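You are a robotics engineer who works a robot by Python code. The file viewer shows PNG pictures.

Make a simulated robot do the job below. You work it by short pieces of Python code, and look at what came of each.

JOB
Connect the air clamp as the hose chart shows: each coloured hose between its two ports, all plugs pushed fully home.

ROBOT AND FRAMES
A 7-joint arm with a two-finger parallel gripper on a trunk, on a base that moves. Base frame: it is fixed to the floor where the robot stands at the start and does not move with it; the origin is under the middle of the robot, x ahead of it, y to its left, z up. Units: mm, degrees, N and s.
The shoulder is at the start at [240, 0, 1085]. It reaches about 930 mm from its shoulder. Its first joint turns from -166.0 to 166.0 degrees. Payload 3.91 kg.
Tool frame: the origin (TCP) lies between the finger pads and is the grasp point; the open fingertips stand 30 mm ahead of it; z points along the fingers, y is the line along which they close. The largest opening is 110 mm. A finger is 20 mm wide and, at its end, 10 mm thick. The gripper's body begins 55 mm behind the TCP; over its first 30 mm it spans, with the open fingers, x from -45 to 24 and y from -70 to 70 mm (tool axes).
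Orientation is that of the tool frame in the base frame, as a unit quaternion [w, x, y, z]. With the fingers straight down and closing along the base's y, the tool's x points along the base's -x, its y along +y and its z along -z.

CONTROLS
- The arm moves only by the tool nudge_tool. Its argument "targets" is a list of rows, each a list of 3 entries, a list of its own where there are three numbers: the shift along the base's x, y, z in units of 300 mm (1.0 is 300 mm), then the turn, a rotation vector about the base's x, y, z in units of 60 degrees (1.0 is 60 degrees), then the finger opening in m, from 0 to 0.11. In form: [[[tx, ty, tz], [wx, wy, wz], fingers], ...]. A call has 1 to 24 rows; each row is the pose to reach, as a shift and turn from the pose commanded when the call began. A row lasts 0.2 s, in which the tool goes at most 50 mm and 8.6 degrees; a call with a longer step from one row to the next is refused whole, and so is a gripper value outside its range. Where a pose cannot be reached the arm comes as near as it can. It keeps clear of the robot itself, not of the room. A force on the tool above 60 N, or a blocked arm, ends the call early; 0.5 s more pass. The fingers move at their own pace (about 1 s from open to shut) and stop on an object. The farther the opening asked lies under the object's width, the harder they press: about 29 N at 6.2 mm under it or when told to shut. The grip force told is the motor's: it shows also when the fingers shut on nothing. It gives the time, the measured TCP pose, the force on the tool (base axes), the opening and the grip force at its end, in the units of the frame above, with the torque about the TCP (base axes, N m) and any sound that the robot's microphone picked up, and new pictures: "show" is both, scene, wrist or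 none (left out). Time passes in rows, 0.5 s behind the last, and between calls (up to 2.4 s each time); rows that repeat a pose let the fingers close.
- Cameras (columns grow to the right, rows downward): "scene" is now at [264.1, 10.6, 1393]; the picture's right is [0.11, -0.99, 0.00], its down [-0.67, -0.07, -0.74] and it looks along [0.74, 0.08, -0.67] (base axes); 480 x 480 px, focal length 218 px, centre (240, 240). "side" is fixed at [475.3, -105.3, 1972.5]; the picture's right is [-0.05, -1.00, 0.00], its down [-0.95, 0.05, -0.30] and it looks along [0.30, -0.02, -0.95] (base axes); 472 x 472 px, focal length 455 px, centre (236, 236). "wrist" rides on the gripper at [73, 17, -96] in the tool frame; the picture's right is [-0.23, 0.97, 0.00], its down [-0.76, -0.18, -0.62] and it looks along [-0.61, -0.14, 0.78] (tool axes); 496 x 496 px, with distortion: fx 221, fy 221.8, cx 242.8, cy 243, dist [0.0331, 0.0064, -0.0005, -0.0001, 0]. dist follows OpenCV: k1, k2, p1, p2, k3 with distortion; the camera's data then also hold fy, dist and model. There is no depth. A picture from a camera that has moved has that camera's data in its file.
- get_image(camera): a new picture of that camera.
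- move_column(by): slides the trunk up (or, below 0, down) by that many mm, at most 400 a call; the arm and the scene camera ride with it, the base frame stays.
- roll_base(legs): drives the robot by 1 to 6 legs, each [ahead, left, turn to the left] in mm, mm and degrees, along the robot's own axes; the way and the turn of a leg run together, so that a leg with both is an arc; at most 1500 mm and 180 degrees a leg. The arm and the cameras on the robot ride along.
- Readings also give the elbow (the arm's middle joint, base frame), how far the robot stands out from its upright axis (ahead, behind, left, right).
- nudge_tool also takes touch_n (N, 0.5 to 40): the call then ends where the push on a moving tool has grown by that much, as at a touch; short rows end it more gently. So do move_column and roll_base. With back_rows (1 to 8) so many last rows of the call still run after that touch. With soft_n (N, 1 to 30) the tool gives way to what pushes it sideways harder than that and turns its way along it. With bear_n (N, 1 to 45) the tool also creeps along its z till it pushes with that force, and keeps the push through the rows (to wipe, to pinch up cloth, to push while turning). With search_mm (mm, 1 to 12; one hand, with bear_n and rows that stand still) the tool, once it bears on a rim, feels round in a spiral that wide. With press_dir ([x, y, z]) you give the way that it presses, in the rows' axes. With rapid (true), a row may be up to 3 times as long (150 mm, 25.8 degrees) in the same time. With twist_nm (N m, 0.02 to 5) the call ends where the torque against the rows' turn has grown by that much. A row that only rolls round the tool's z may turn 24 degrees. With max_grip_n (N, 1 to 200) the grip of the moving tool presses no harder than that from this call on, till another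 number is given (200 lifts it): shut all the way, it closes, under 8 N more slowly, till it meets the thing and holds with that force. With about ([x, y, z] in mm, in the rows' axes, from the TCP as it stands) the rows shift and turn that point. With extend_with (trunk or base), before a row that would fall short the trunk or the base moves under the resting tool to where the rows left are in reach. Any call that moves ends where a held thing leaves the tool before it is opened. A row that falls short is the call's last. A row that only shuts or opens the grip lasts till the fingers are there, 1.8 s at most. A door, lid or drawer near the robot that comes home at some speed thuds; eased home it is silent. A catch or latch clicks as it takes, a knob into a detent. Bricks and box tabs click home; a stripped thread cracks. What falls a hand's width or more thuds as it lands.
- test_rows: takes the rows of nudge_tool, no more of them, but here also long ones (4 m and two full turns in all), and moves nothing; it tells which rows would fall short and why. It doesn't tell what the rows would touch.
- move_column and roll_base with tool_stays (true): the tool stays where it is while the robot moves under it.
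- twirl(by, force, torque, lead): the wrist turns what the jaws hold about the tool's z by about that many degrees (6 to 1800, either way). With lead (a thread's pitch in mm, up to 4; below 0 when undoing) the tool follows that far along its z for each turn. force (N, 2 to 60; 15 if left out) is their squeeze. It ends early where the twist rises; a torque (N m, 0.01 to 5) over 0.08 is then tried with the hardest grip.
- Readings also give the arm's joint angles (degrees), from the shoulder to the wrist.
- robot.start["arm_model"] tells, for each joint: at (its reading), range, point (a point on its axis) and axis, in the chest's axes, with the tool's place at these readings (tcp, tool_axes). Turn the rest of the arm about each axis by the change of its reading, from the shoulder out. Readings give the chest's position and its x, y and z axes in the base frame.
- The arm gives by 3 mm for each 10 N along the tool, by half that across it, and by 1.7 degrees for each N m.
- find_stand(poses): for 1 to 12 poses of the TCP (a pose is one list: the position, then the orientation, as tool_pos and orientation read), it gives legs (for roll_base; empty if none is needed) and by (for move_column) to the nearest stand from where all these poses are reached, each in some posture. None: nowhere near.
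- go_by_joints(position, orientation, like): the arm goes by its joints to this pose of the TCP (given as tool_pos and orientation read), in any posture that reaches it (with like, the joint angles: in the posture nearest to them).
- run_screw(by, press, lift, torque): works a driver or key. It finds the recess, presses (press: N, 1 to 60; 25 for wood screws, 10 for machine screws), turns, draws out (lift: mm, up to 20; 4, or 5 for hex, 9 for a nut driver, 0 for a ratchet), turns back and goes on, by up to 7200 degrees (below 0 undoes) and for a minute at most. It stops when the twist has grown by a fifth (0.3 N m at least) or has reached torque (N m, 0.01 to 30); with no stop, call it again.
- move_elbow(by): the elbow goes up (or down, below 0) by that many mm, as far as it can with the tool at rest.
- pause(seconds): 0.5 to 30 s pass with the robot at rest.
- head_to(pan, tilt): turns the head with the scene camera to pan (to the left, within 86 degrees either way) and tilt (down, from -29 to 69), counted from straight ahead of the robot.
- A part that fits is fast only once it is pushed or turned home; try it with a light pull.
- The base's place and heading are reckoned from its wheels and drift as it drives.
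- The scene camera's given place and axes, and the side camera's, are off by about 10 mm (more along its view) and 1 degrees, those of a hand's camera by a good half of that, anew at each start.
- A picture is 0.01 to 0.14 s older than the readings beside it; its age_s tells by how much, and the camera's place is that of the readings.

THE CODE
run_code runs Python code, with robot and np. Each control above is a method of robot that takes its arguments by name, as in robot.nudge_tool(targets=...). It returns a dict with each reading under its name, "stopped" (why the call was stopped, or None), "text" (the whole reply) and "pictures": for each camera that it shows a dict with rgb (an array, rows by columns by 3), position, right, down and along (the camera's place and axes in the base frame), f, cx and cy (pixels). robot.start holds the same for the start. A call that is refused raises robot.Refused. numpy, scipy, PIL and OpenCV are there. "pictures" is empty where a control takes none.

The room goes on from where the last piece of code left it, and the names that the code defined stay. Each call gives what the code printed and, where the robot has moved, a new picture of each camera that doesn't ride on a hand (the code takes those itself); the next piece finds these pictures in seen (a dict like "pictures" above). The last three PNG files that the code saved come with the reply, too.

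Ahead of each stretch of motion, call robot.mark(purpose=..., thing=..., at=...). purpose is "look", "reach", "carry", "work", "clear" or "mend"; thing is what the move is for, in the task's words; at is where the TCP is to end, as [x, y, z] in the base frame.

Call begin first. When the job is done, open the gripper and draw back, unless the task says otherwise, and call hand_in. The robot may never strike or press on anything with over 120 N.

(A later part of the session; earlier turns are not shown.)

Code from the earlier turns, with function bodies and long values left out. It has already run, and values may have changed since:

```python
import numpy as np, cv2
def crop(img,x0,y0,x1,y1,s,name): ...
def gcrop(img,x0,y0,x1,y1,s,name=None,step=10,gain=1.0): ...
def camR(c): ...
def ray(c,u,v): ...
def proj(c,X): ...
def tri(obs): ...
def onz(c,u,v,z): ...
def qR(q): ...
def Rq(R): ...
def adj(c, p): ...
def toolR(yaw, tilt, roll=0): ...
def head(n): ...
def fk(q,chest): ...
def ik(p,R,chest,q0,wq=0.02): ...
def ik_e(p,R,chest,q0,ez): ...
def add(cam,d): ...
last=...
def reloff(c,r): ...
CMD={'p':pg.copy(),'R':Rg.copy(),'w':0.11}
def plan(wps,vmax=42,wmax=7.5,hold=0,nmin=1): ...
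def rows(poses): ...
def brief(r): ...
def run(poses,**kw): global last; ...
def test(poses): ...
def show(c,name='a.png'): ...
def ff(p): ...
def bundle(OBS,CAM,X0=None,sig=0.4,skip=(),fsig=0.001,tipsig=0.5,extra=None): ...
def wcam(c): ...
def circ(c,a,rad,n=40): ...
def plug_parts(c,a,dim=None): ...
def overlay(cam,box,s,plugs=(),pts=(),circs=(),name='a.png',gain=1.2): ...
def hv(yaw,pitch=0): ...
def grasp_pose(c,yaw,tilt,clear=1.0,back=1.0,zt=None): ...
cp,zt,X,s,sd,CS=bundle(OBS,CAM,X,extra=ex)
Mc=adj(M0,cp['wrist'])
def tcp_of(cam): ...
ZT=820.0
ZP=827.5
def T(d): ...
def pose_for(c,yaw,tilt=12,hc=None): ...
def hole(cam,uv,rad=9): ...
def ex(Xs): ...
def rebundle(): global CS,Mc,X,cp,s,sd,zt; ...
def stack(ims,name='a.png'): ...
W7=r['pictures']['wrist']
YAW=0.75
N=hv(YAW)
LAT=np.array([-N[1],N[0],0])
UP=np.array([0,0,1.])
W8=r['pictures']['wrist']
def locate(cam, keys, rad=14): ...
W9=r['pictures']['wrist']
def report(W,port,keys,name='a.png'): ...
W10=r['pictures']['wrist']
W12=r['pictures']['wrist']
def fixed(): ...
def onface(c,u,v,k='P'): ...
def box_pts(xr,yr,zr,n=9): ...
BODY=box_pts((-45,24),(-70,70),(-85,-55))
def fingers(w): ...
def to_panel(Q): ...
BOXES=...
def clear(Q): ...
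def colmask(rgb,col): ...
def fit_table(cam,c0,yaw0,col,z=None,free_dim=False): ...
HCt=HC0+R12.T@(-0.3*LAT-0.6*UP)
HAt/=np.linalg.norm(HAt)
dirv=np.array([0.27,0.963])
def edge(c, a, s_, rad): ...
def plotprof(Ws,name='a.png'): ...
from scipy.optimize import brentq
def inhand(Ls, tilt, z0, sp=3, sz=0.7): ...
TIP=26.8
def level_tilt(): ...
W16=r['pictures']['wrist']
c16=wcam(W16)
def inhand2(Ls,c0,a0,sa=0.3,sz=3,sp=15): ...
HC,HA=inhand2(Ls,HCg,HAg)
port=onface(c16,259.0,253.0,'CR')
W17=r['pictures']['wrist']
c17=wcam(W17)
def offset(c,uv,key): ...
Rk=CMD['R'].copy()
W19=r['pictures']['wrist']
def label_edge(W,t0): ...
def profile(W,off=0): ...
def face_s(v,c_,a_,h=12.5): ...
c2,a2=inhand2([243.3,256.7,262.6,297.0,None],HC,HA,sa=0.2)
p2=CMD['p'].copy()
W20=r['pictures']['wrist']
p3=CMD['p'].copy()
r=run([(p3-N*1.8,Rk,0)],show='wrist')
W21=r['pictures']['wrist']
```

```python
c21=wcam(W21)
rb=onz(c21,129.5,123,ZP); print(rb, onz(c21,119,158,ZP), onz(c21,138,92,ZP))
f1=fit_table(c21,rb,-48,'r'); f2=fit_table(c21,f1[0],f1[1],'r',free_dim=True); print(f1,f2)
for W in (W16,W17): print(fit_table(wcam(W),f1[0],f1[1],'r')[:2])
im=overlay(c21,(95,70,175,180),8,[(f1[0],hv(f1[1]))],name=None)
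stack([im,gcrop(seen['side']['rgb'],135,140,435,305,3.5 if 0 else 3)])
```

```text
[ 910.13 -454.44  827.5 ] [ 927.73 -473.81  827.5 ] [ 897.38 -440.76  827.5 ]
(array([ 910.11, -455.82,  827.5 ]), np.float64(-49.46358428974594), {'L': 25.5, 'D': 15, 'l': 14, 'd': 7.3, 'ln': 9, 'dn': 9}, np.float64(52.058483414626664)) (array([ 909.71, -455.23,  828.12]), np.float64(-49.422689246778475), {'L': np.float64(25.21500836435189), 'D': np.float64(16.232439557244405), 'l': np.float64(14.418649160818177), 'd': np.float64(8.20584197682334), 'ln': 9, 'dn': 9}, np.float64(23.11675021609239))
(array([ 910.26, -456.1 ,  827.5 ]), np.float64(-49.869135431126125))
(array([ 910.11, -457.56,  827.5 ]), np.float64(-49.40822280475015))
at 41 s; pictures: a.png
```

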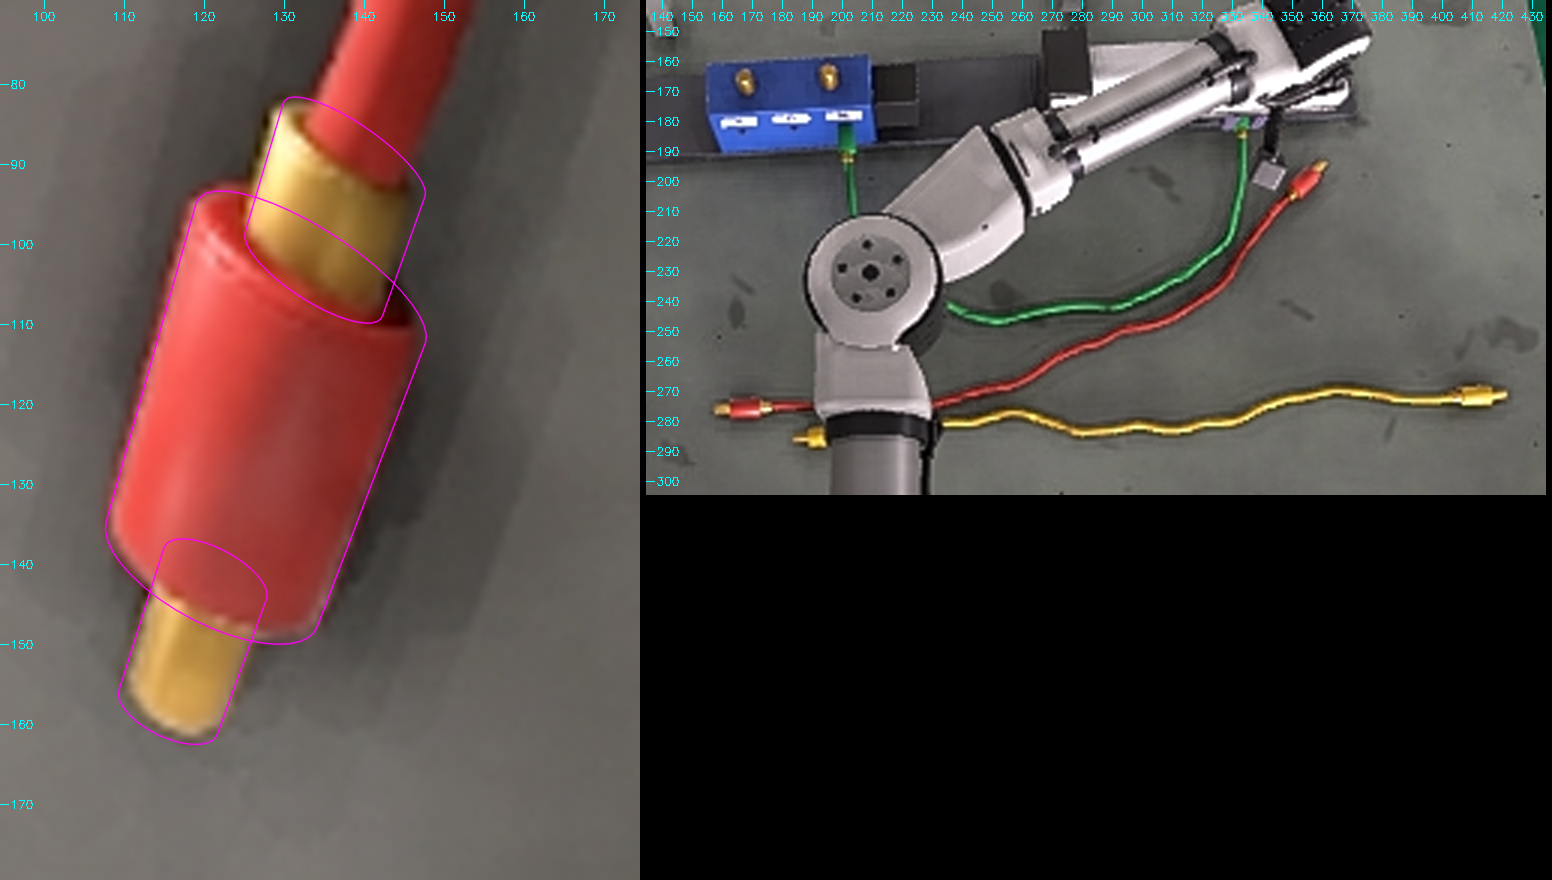

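```python
BOXES['plugB']=((-110,0),(-56,-40),(840,882.5)); BOXES['plugFREE']=((-110,0),(-402,-386),(840,882.5))
CAMBOX=box_pts((50,100),(-10,42),(-122,-68),5)
def chk(pl):
    for p,R,w_ in pl: print(p.round(),'body',clear(BODY@R.T+p),'fing',clear(fingers(max(w_*1000,14))@R.T+p),'cam',clear(CAMBOX@R.T+p))
rb,ry=np.array([910.1,-456.2,ZP]),-49.5
pG,RG=grasp_pose(rb,ry,9,clear=0.8,back=1.0); print(pG)
pc=CMD['p']+N*3.3+UP*0.4; Rc=CMD['R'].copy()
robot.mark(purpose='clear',thing='green hose plug at cylinder port FREE',at=(pc-Rc[:,2]*22).tolist())
r=run([(pc,Rc,0.0),(pc,Rc,0.0),(pc,Rc,0.028),(pc-Rc[:,2]*14-N*2,Rc,0.028)])
pl=plan([(pc-Rc[:,2]*26-N*12-LAT*10,toolR(-6,8),0.03),(np.array([908,-446,912.]),toolR(-34,9),0.032),(pG-RG[:,2]*12+[0,0,1],RG,0.032)],vmax=30); chk(pl)
```

```text
[ 906.94 -452.5   851.95]
{'t': 43.0, 'stopped': None, 'tool_pos': [948.2, -393.3, 916.3], 'orientation': [0.069, -0.008, 0.998, 0.0], 'force': [0.1, -0.3, 0.5], 'torque': [0.0, 0.0, 0.02], 'width': 28.5, 'gripper_force': 0.1, 'joint angles': [-5.1, 90.9, 86.0, 71.7, -82.2, -90.8, -67.4]}
  > joints allow a turn about the tool's z of: [240.0, -100.0]
  err [-0.39  0.33 -1.3 ] [-0.06 -0.11  0.16]
[ 941. -400.  927.] body {} fing {'blkR': 14.0, 'tube': 18.0, 'plugFREE': 13.1} cam {}
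[ 931. -411.  929.] body {} fing {'blkR': 21.4, 'plugFREE': 15.4} cam {}
[ 922. -424.  926.] body {} fing {'plugFREE': 12.4} cam {}
[ 914. -436.  921.] body {} fing {'plugFREE': 10.9} cam {}
[ 909. -445.  914.] body {} fing {'plugFREE': 17.2} cam {}
[ 907. -448.  902.] body {} fing {'plugFREE': 18.4} cam {}
[ 906. -451.  877.] body {} fing {'plugFREE': 17.6} cam {}
[ 906. -451.  865.] body {'blkR': 13.6} fing {'plugFREE': 16.6} cam {}
at 43 s; pictures: scene, side
```

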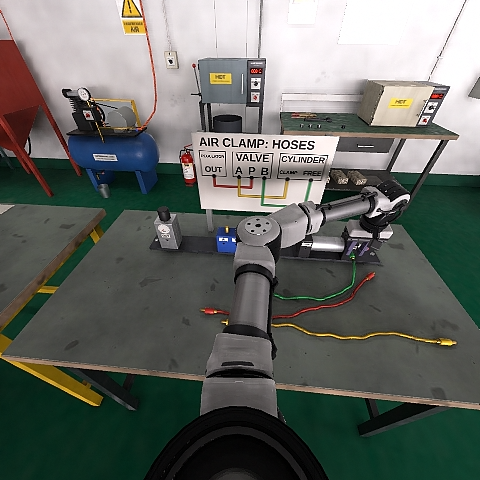

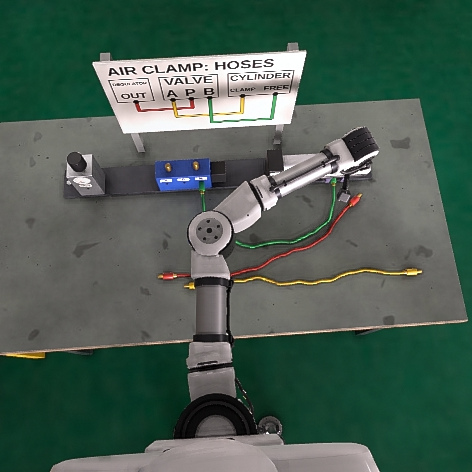

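```python
W22=robot.get_image(camera='wrist')['pictures']['wrist']
im0=overlay(wcam(W22),(205,150,295,270),7,[(port-N*12.75,N)],name=None,gain=1.5)
print(clear(BODY@RG.T+pG))
robot.mark(purpose='reach',thing='red hose, right plug',at=pG.tolist())
r=run(pl,show='wrist'); W23=r['pictures']['wrist']
def pregrasp_check(W,c0,yaw0,col,extra_ims=()):
    c=wcam(W); pt,Rt=tcp_of(c); g=fit_table(c,c0,yaw0,col); print('plug',g[0],round(g[1],1),'cost',round(g[3],1),'tracking',pt-CMD['p'],np.array(last['tool_pos'])-CMD['p'])
    it=Rt.T@(g[0]-pt); low=(pt+Rt@[9.7,0,30])[2]-ZT
    hy=np.degrees(np.arctan2(-Rt[1,0],-Rt[0,0]))
    print('plug in tool',it,'lowest corner',round(low,1),'hand yaw',round(hy,1))
    im=overlay(c,(180,130,330,270),6,[(g[0],hv(g[1]))],name=None); stack(list(extra_ims)+[im])
    return g[0],g[1],it,low
g,gy,it,low=pregrasp_check(W23,rb,ry,'r',[im0])
```

```text
{'blkR': 5.9, 'plugFREE': 20.0}
{'t': 45.3, 'stopped': None, 'tool_pos': [908.9, -451.7, 863.5], 'orientation': [0.07, 0.418, 0.905, -0.031], 'force': [-0.9, 0.1, 1.3], 'torque': [-0.01, 0.0, -0.02], 'width': 46.2, 'gripper_force': 0.0, 'joint angles': [-2.2, 86.3, 88.1, 74.4, -82.5, -82.7, -22.9]}
  > joints allow a turn about the tool's z of: [190.0, -150.0]
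  err [ 3.18 -0.63 -1.3 ] [ 0.26  0.04 -0.07]
plug [ 910.08 -456.22  827.5 ] -49.1 cost 32.9 tracking [ 2.25 -0.83 -1.21] [ 3.18 -0.63 -1.3 ]
plug in tool [ 0.93 -1.22 36.38] lowest corner 12.5 hand yaw -49.6
at 46 s; pictures: scene, side, a.png
```

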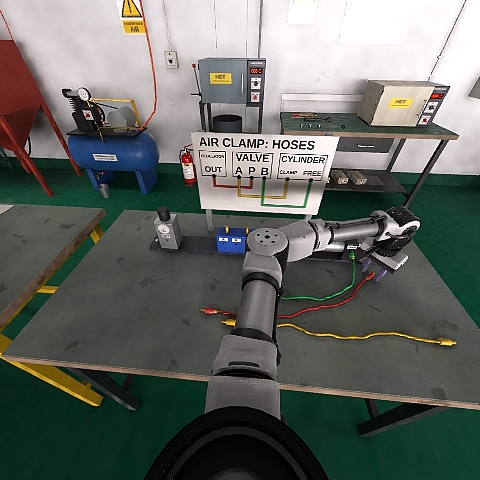

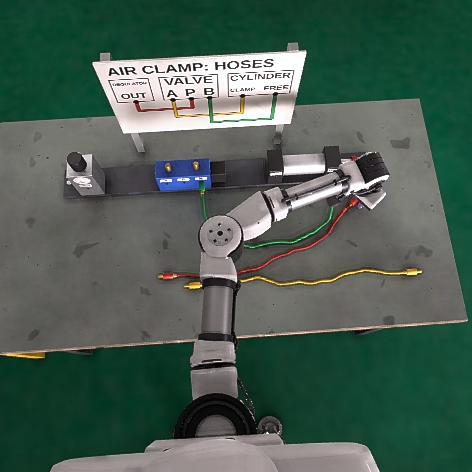

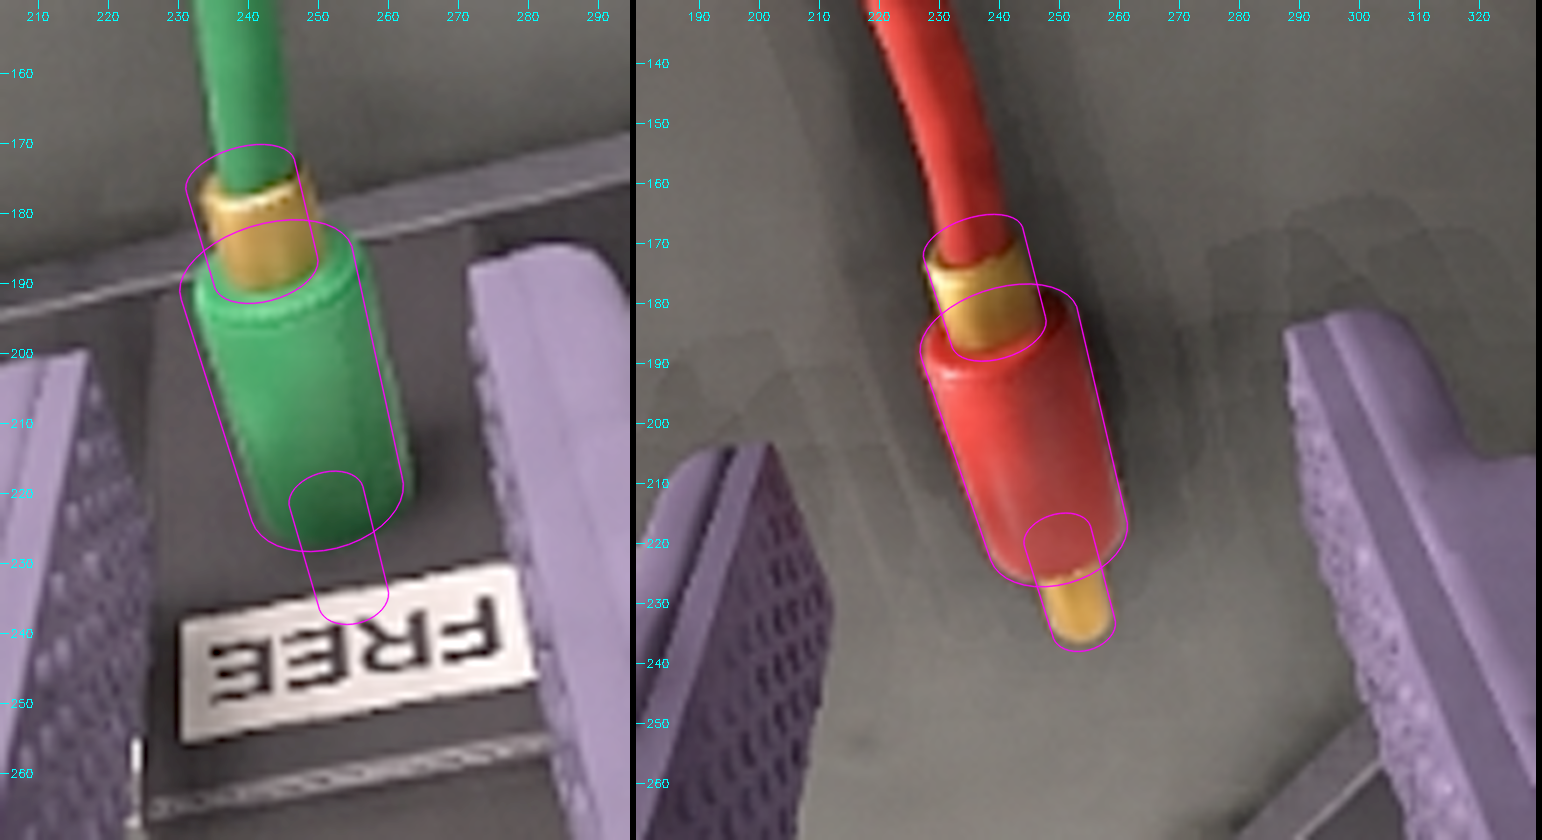

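```python
_plan=plan
def plan(wps,w=None,**kw):
    out=_plan(wps,**kw); w=wps[-1][2] if w is None else w
    return [(p,R,w) for p,R,_ in out]
def finish_grasp(it,low,gy,clearance=0.8,wopen=0.026,fwd=1.0):
    global HC,HA
    R_=CMD['R'].copy(); pa=CMD['p'].copy(); tilt=np.degrees(np.arccos(-R_[2,2]))
    dx=it[0]+fwd; dz=(low-clearance+dx*R_[2,0])/(-R_[2,2])
    p=pa+R_@[dx,it[1],dz]
    r=run([(pa+R_@[dx*.8,it[1],dz*.36],R_,wopen),(pa+R_@[dx,it[1],dz*.72],R_,wopen),(p,R_,wopen)],touch_n=6)
    if r['stopped']: return None
    r=run([(p,R_,0.0),(p,R_,0.0)],show='wrist'); W=r['pictures']['wrist']
    pt,Rt=tcp_of(wcam(W)); z0=(pt[2]-ZP)/(-Rt[2,2]); print('tilt',tilt,'z0 camera',z0,'z0 planned',it[2]-dz)
    return W,tilt,(z0+it[2]-dz)/2
W24,tl,z0=finish_grasp(it,low,gy)
plotprof([W24],'a.png'); gcrop(W24['rgb'],200,160,300,270,8,'b.png');
```

```text
{'t': 46.6, 'stopped': None, 'tool_pos': [905.6, -451.0, 853.1], 'orientation': [0.07, 0.418, 0.905, -0.033], 'force': [0.2, 0.5, -0.5], 'torque': [0.0, 0.0, -0.02], 'width': 26.1, 'gripper_force': 0.0, 'joint angles': [-2.3, 85.3, 88.6, 74.8, -81.6, -82.0, -23.2]}
  > joints allow a turn about the tool's z of: [190.0, -150.0]
  err [ 0.89  0.78 -0.04] [ 0.05  0.13 -0.09]
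{'t': 47.8, 'stopped': None, 'tool_pos': [907.2, -451.6, 853.0], 'orientation': [0.07, 0.418, 0.905, -0.033], 'force': [-0.1, -0.3, -0.9], 'torque': [0.0, -0.04, -0.01], 'width': 13.6, 'gripper_force': 29.6, 'joint angles': [-2.3, 85.3, 88.5, 74.7, -81.6, -82.0, -23.1]}
  > mean force: [0.04, -0.08, 0.22]
  > joints allow a turn about the tool's z of: [190.0, -150.0]
  err [ 2.49  0.18 -0.14] [ 0.05  0.13 -0.09]
tilt 9.000000000000023 z0 camera 24.290880110601318 z0 planned 24.88385437123266
at 48 s; pictures: scene, side, a.png, b.png
```

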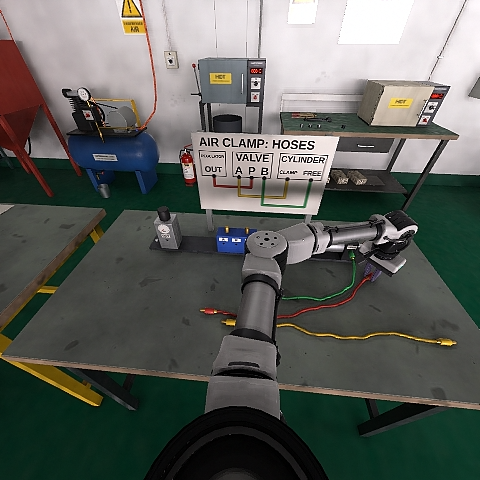

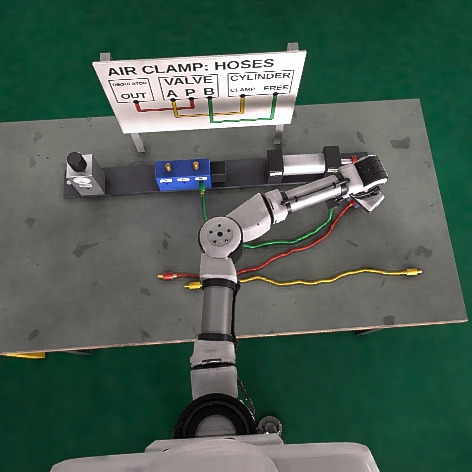

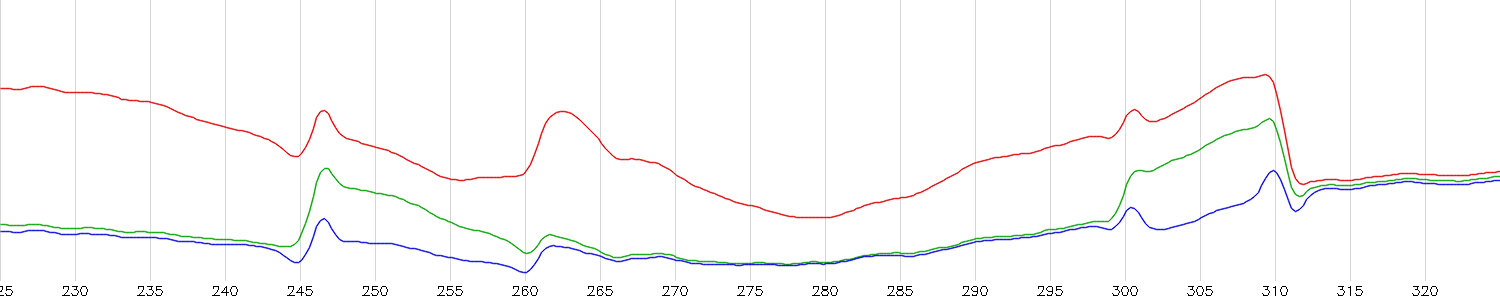

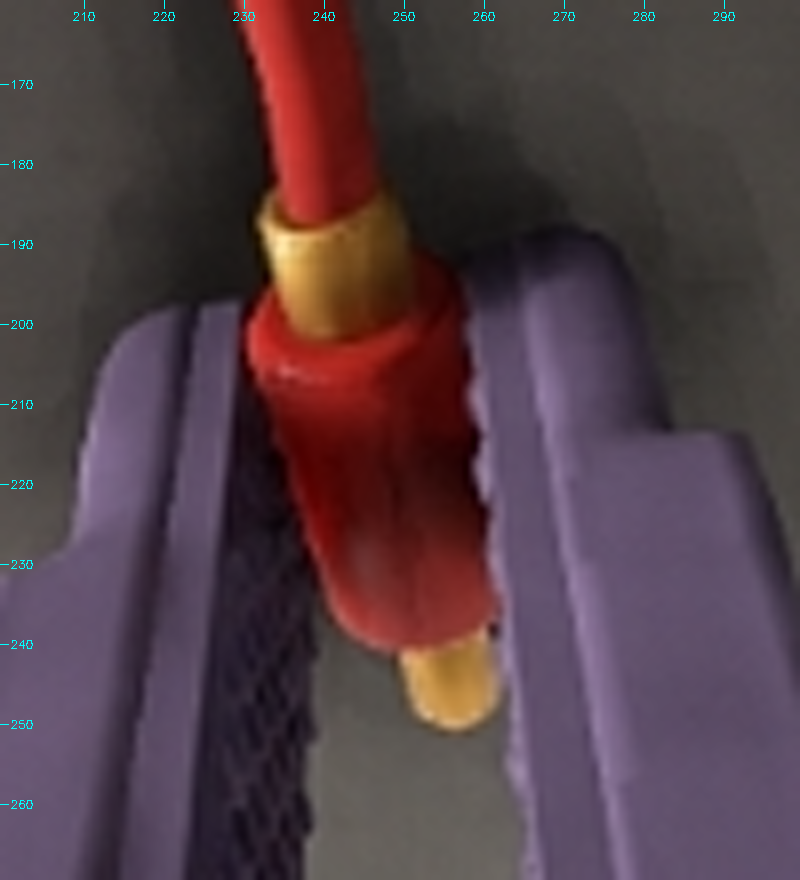

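```python
HC,HA=inhand([246.6,260.4,266.2,299.7,310.6],9,z0+0.4); print(HC,HA,level_tilt()); tl=level_tilt()
w1=pose_for([898,-446,872],-49,tl); w2=pose_for([880,-360,930],-46,tl); w3=pose_for([872,-120,932],-34,tl); w4=pose_for([878,-20,915],-16,tl)
pl=plan([(*w1,0),(*w2,0),(*w3,0),(*w4,0)],vmax=36); chk(pl); test(pl)
robot.mark(purpose='carry',thing='red hose plug to valve port P',at=pose_for(X['P']-N*13,YAW,tl)[0].tolist())
r=run(pl,show='wrist'); W25=r['pictures']['wrist']
c25=wcam(W25); pt,Rt=tcp_of(c25)
overlay(c25,(0,0,496,496),2,[(pt+Rt@HC,Rt@HA)],circs=[(X[k],N,4.3) for k in ['A','P','CL']],name='a.png');
plotprof([W24,W25],'b.png')
```

```text
along,up,pitch [ 1.68  0.21 -0.66] res [ 0.24 -0.07 -0.21  0.    0.02  0.09 -0.07] sd [0.58 0.64 0.53]
[-1.69  0.   25.04] [-0.99  0.    0.17] 9.65981629576349
[ 900. -449.  872.] body {'blkR': 22.3} fing {'plugFREE': 21.7} cam {}
[ 892. -437.  904.] body {} fing {'plugFREE': 17.2} cam {}
[ 885. -414.  929.] body {} fing {'plugFREE': 15.2} cam {}
[ 879. -384.  947.] body {} fing {} cam {}
[ 876. -350.  955.] body {} fing {} cam {}
[ 873. -315.  955.] body {} fing {} cam {}
[ 871. -280.  956.] body {} fing {} cam {}
[ 870. -244.  956.] body {} fing {} cam {}
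[ 869. -209.  956.] body {} fing {} cam {}
[ 868. -174.  956.] body {} fing {} cam {}
[ 867. -138.  956.] body {} fing {} cam {}
[ 867. -103.  956.] body {} fing {} cam {}
[869. -68. 951.] body {} fing {} cam {}
[871. -34. 943.] body {} fing {} cam {}
[872. -18. 939.] body {} fing {} cam {}
15 every row is in reach
{'t': 51.3, 'stopped': None, 'tool_pos': [873.1, -17.7, 938.5], 'orientation': [0.085, 0.14, 0.986, -0.013], 'force': [0.1, -0.1, 0.2], 'torque': [0.03, 0.01, 0.01], 'width': 13.6, 'gripper_force': 29.0, 'joint angles': [-63.6, 88.2, 80.5, 111.7, -86.7, -91.1, -31.7]}
  > joints allow a turn about the tool's z of: [200.0, -140.0]
  err [ 0.74  0.68 -0.9 ] [-0.16 -0.17 -0.17]
at 51 s; pictures: scene, side, a.png, b.png
```

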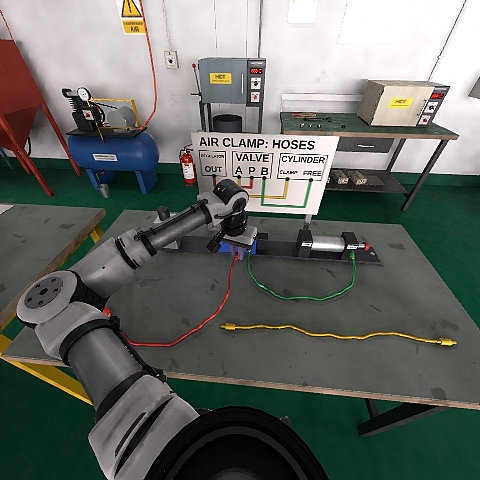

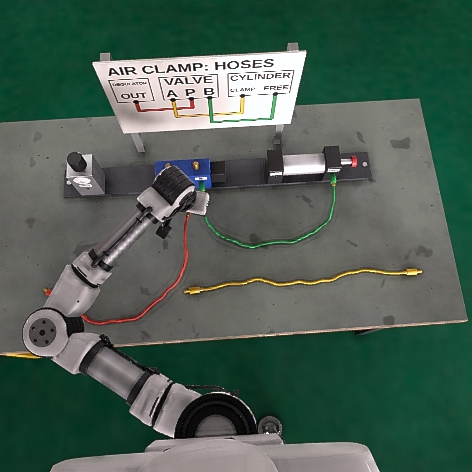

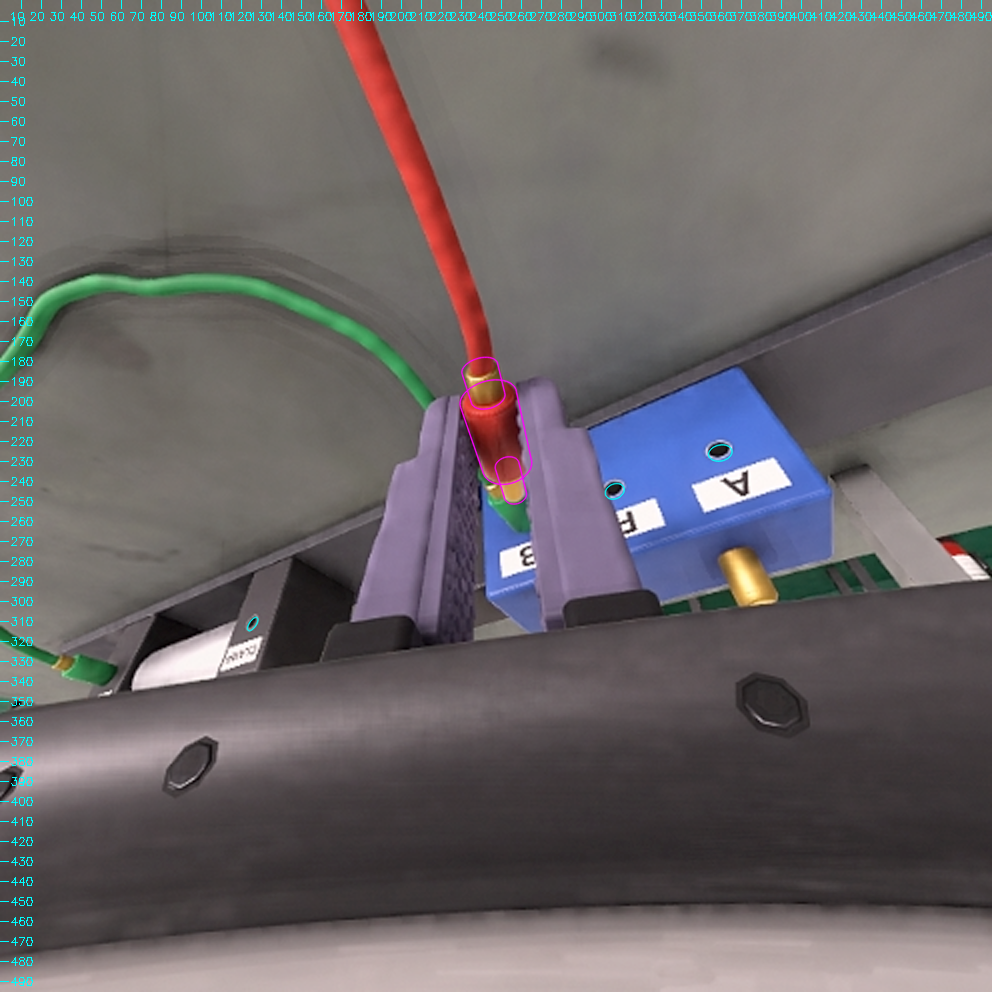

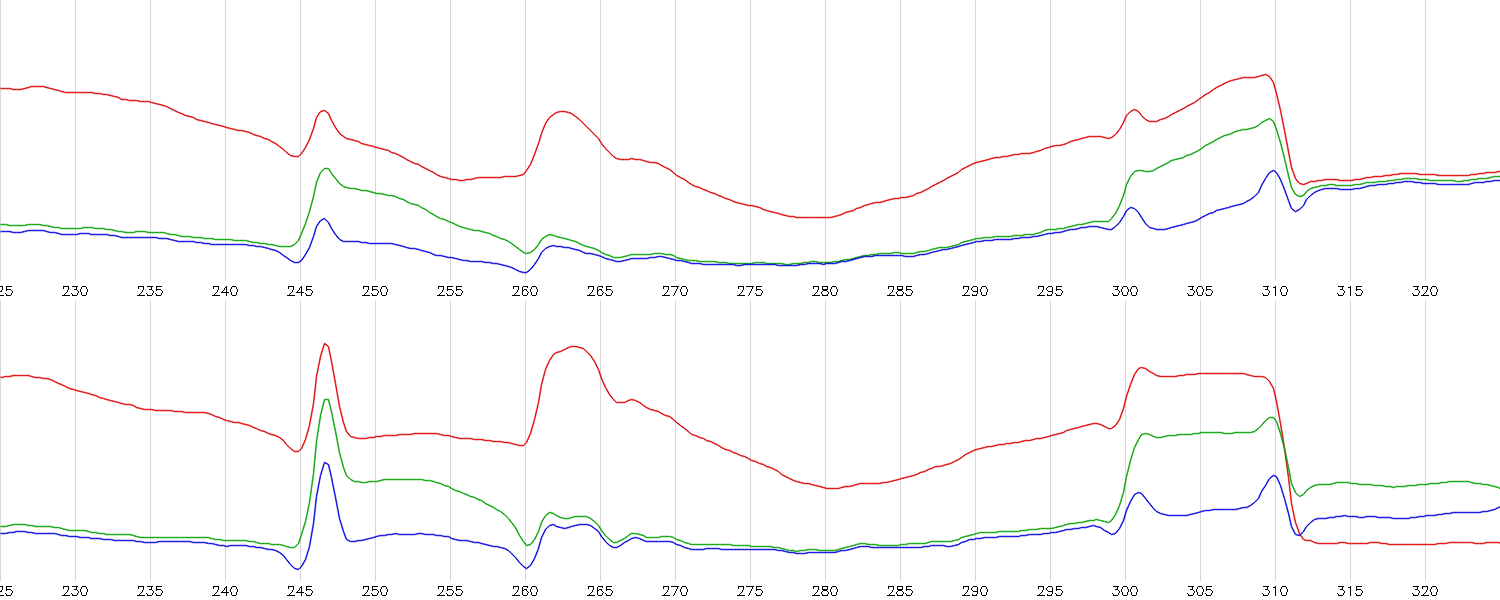

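```python
w1=pose_for(X['P']-N*56+[0,-1,8],-2,tl); w2=pose_for(X['P']-N*(TIP+7),YAW,tl)
pl=plan([(*w1,0),(*w2,0)],vmax=26); chk(pl)
r=run(pl,show='wrist'); W26=r['pictures']['wrist']
def prein(W,key,keys=()):
    c=locate(W,keys)[0] if keys else wcam(W); pt,Rt=tcp_of(c); print('tracking',pt-CMD['p'],'predicted hole px',proj(c,X[key]))
    d=X[key]-(pt+Rt@(HC+HA*TIP)); print('predicted port - tip',np.array([d@N,d@LAT,d@UP]))
    im1=overlay(c,(215,170,285,275),9,[(pt+Rt@HC,Rt@HA)],circs=[(X[key],N,4.3)],name=None,gain=1.5)
    stack([im1,cv2.resize(W['rgb'],None,fx=1.9,fy=1.9,interpolation=cv2.INTER_CUBIC)]); return c
c26=prein(W26,'P',['A']); plotprof([W25,W26],'b.png')
```

```text
[879. -13. 929.] body {} fing {'plugB': 19.7} cam {}
[895.  -6. 913.] body {} fing {'plugB': 16.5} cam {}
[916.  -4. 902.] body {} fing {'plugB': 17.1} cam {}
[926.  -4. 899.] body {} fing {'valve': 24.8, 'plugB': 15.8} cam {}
{'t': 52.7, 'stopped': None, 'tool_pos': [926.1, -3.1, 900.4], 'orientation': [0.086, -0.006, 0.996, 0.001], 'force': [-0.2, 0.8, -0.1], 'torque': [-0.01, 0.0, 0.0], 'width': 13.6, 'gripper_force': 29.0, 'joint angles': [-58.3, 85.6, 84.8, 101.2, -79.9, -88.7, -43.0]}
  > joints allow a turn about the tool's z of: [210.0, -140.0]
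  err [-0.14  0.44  1.34] [ 0.06 -0.21 -0.06]
tracking [1.33 2.05 0.01] predicted hole px [255.48 252.52]
predicted port - tip [ 5.54 -2.04 -0.14]
at 53 s; pictures: scene, side, a.png, b.png
```

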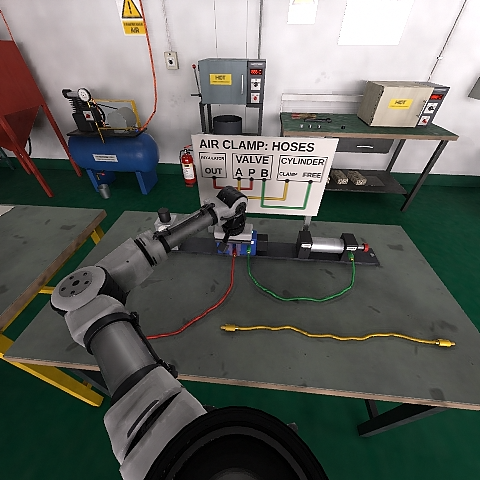

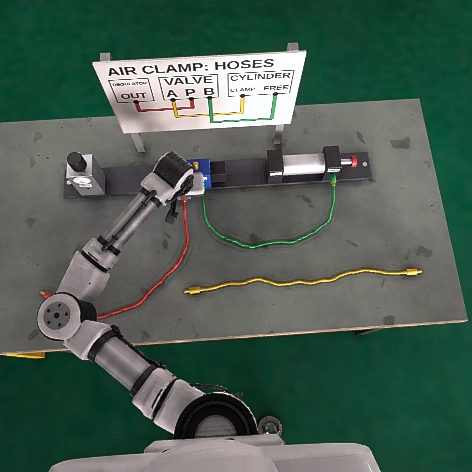

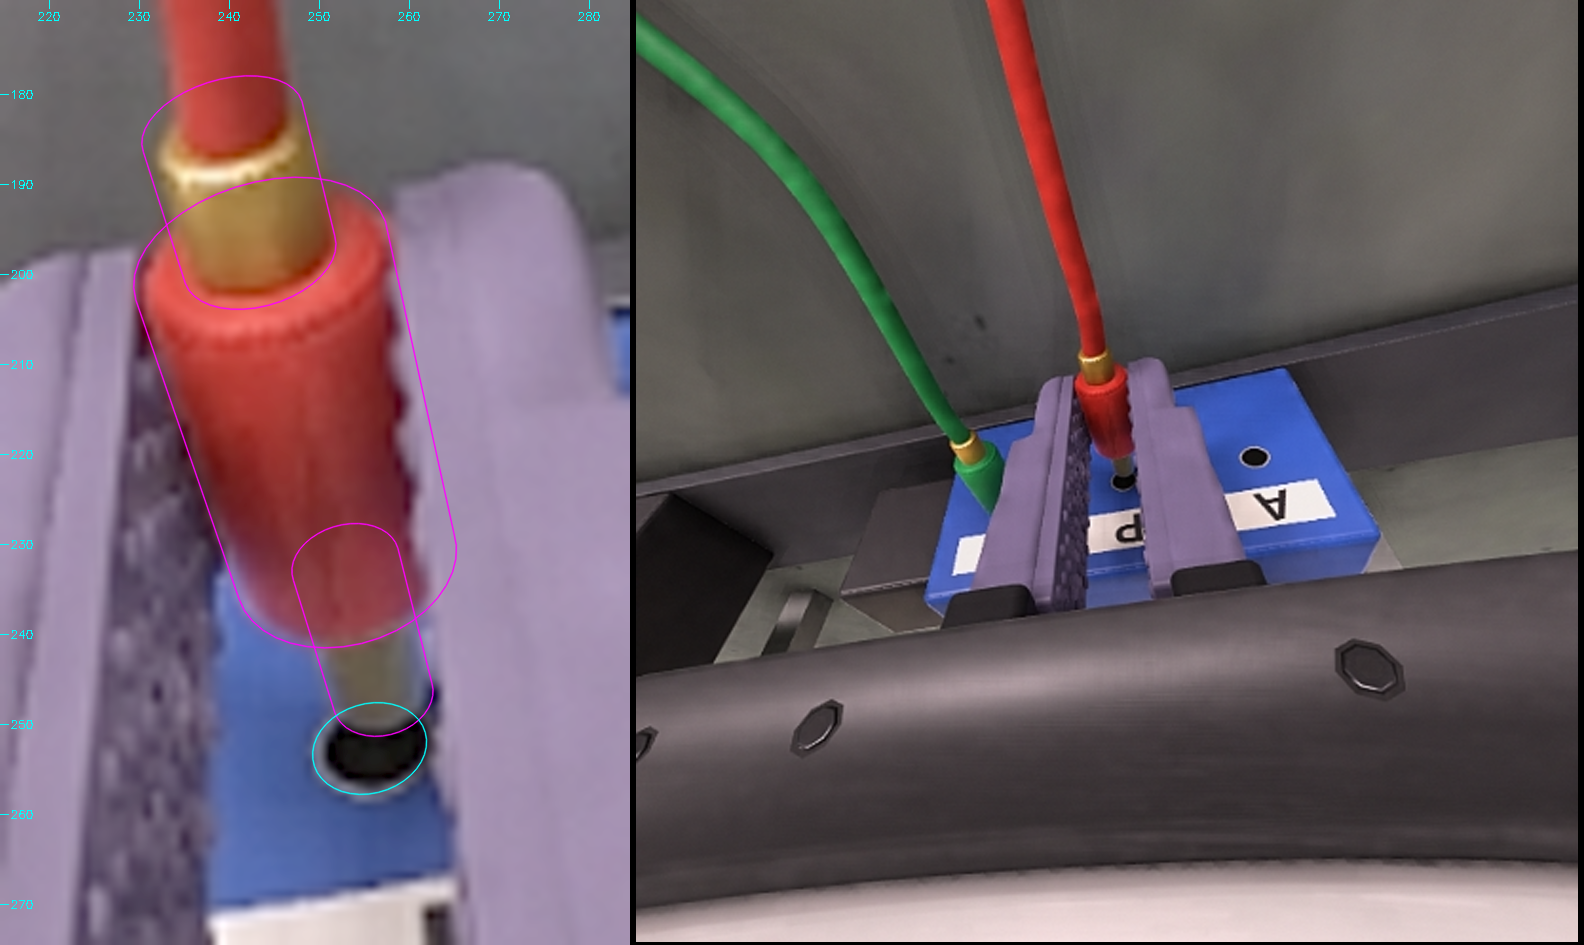

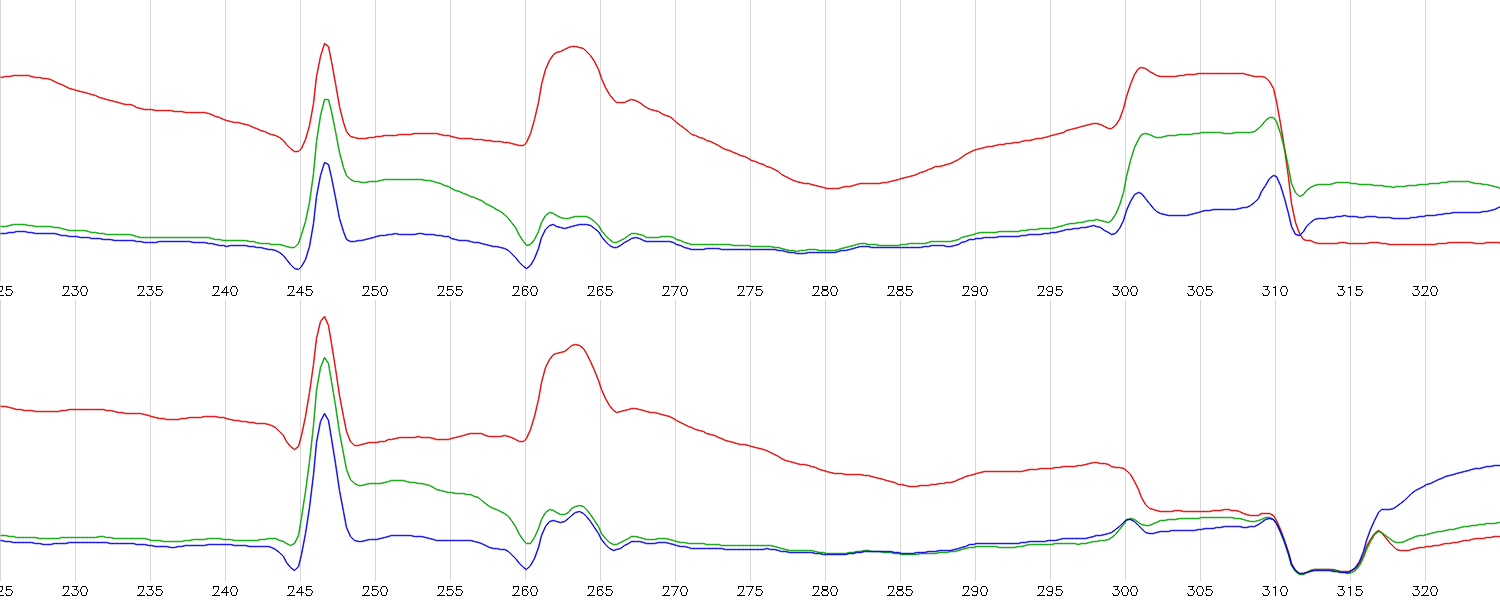

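```python
def fresh(): return robot.get_image(camera='wrist')['pictures']['wrist']
W27=fresh(); print('A px then/now',np.array(hole(W26,(325,240),12)[0]),np.array(hole(W27,(325,240),12)[0]))
c27=locate(W27,['A'])[0]
o=offset(c27,proj(c27,X['P'])+[0.4,0],'P')
Rk=CMD['R'].copy(); p0=CMD['p']+LAT*o[1]+UP*o[2]; 
def enter(p0,o):
    ds=list(np.arange(1.5,o[0]+5.6,1.5))
    r=run([(p0+N*d,Rk,0) for d in ds],touch_n=8,show='wrist'); return r,ds[-1]-o[0]
robot.mark(purpose='work',thing='red hose plug into valve port P',at=(p0+N*(o[0]+14)).tolist())
r,dcmd=enter(p0,o); W28=r['pictures']['wrist']; print('commanded depth',dcmd)
c28=prein(W28,'P',['A'])
```

```text
A px then/now [325.14 240.22] [325.14 240.22]
port [965.9   -2.75 874.71] port - tip (along,lat,up) [ 5.54 -1.77 -0.1 ] axis yaw,pitch [0.74 0.23]
{'t': 54.6, 'stopped': None, 'tool_pos': [934.5, -3.8, 898.6], 'orientation': [0.086, -0.007, 0.996, 0.002], 'force': [-2.0, 2.3, 0.4], 'torque': [0.05, 0.03, 0.04], 'width': 13.6, 'gripper_force': 29.0, 'joint angles': [-56.9, 85.5, 84.8, 99.1, -79.7, -88.7, -42.4]}
  > joints allow a turn about the tool's z of: [210.0, -140.0]
  err [-2.26  1.37 -0.36] [ 0.16 -0.21  0.07]
commanded depth 4.959348945004802
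tracking [-1.33  1.78  0.34] predicted hole px [256.13 244.34]
predicted port - tip [-2.25 -0.13 -0.31]
at 55 s; pictures: scene, side, a.png
```

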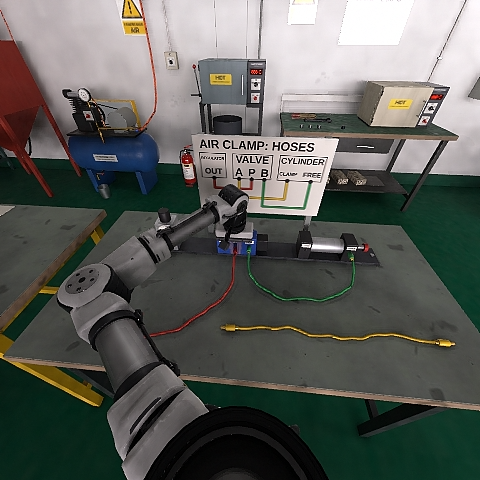

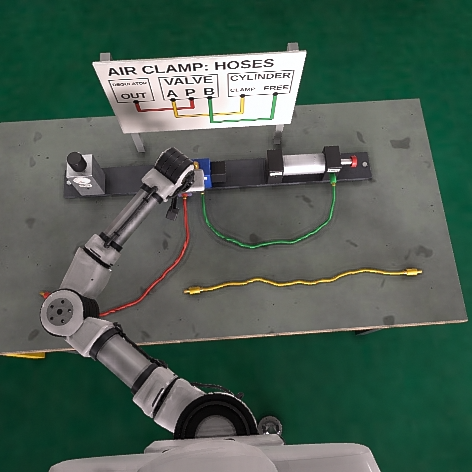

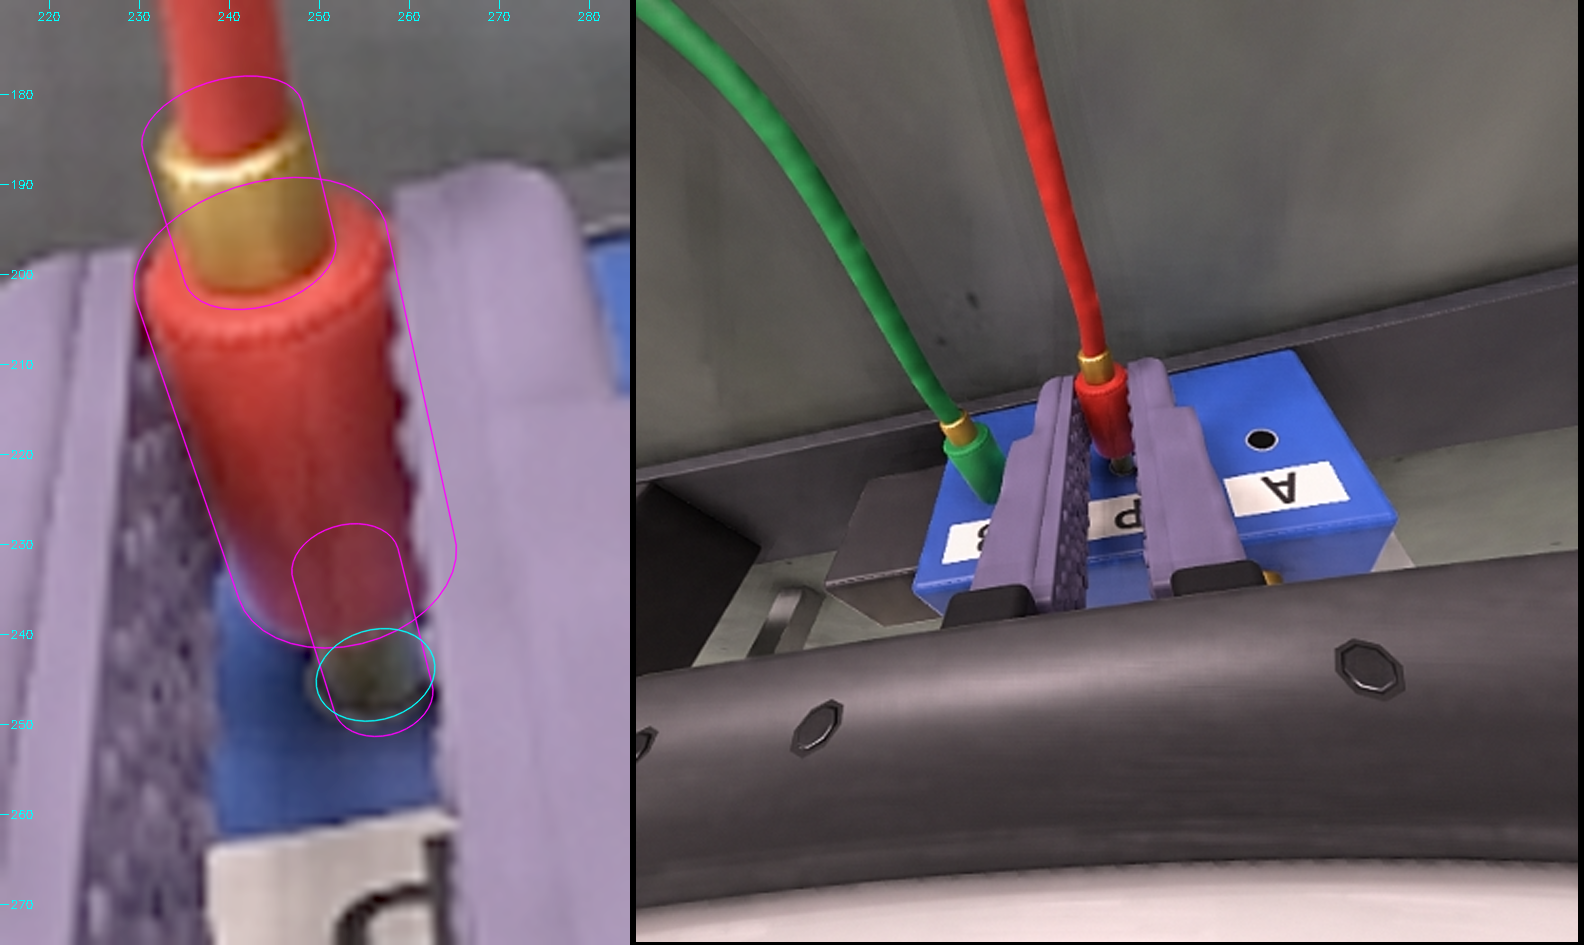

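```python
def home(depth,lat=0,up=0,extra=7.3):
    p1=CMD['p']+LAT*lat+UP*up; tot=14-depth+extra
    ds=list(np.linspace(0,tot,int(np.ceil(tot/2))+1)[1:])+[tot]
    return run([(p1+N*d,Rk,0) for d in ds],touch_n=28,show='wrist')
r=home(2.25,lat=0.5); W29=r['pictures']['wrist']
c29=prein(W29,'P',['A']); plotprof([W28,W29],'b.png')
```

```text
{'t': 56.9, 'stopped': None, 'tool_pos': [945.7, -4.3, 899.1], 'orientation': [0.073, -0.006, 0.997, 0.002], 'force': [-26.3, 1.2, 2.5], 'torque': [0.04, 0.51, 0.02], 'width': 13.6, 'gripper_force': 29.2, 'joint angles': [-54.6, 85.6, 84.5, 94.8, -80.6, -89.6, -40.4]}
  > joints allow a turn about the tool's z of: [210.0, -140.0]
  > heard: snap
  err [-10.1    0.12   0.14] [ 0.16  1.29 -0.05]
tracking [-7.98  1.18  0.56] predicted hole px [252.66 232.01]
predicted port - tip [-14.02  -0.1    0.29]
at 57 s; pictures: scene, side, a.png, b.png
```

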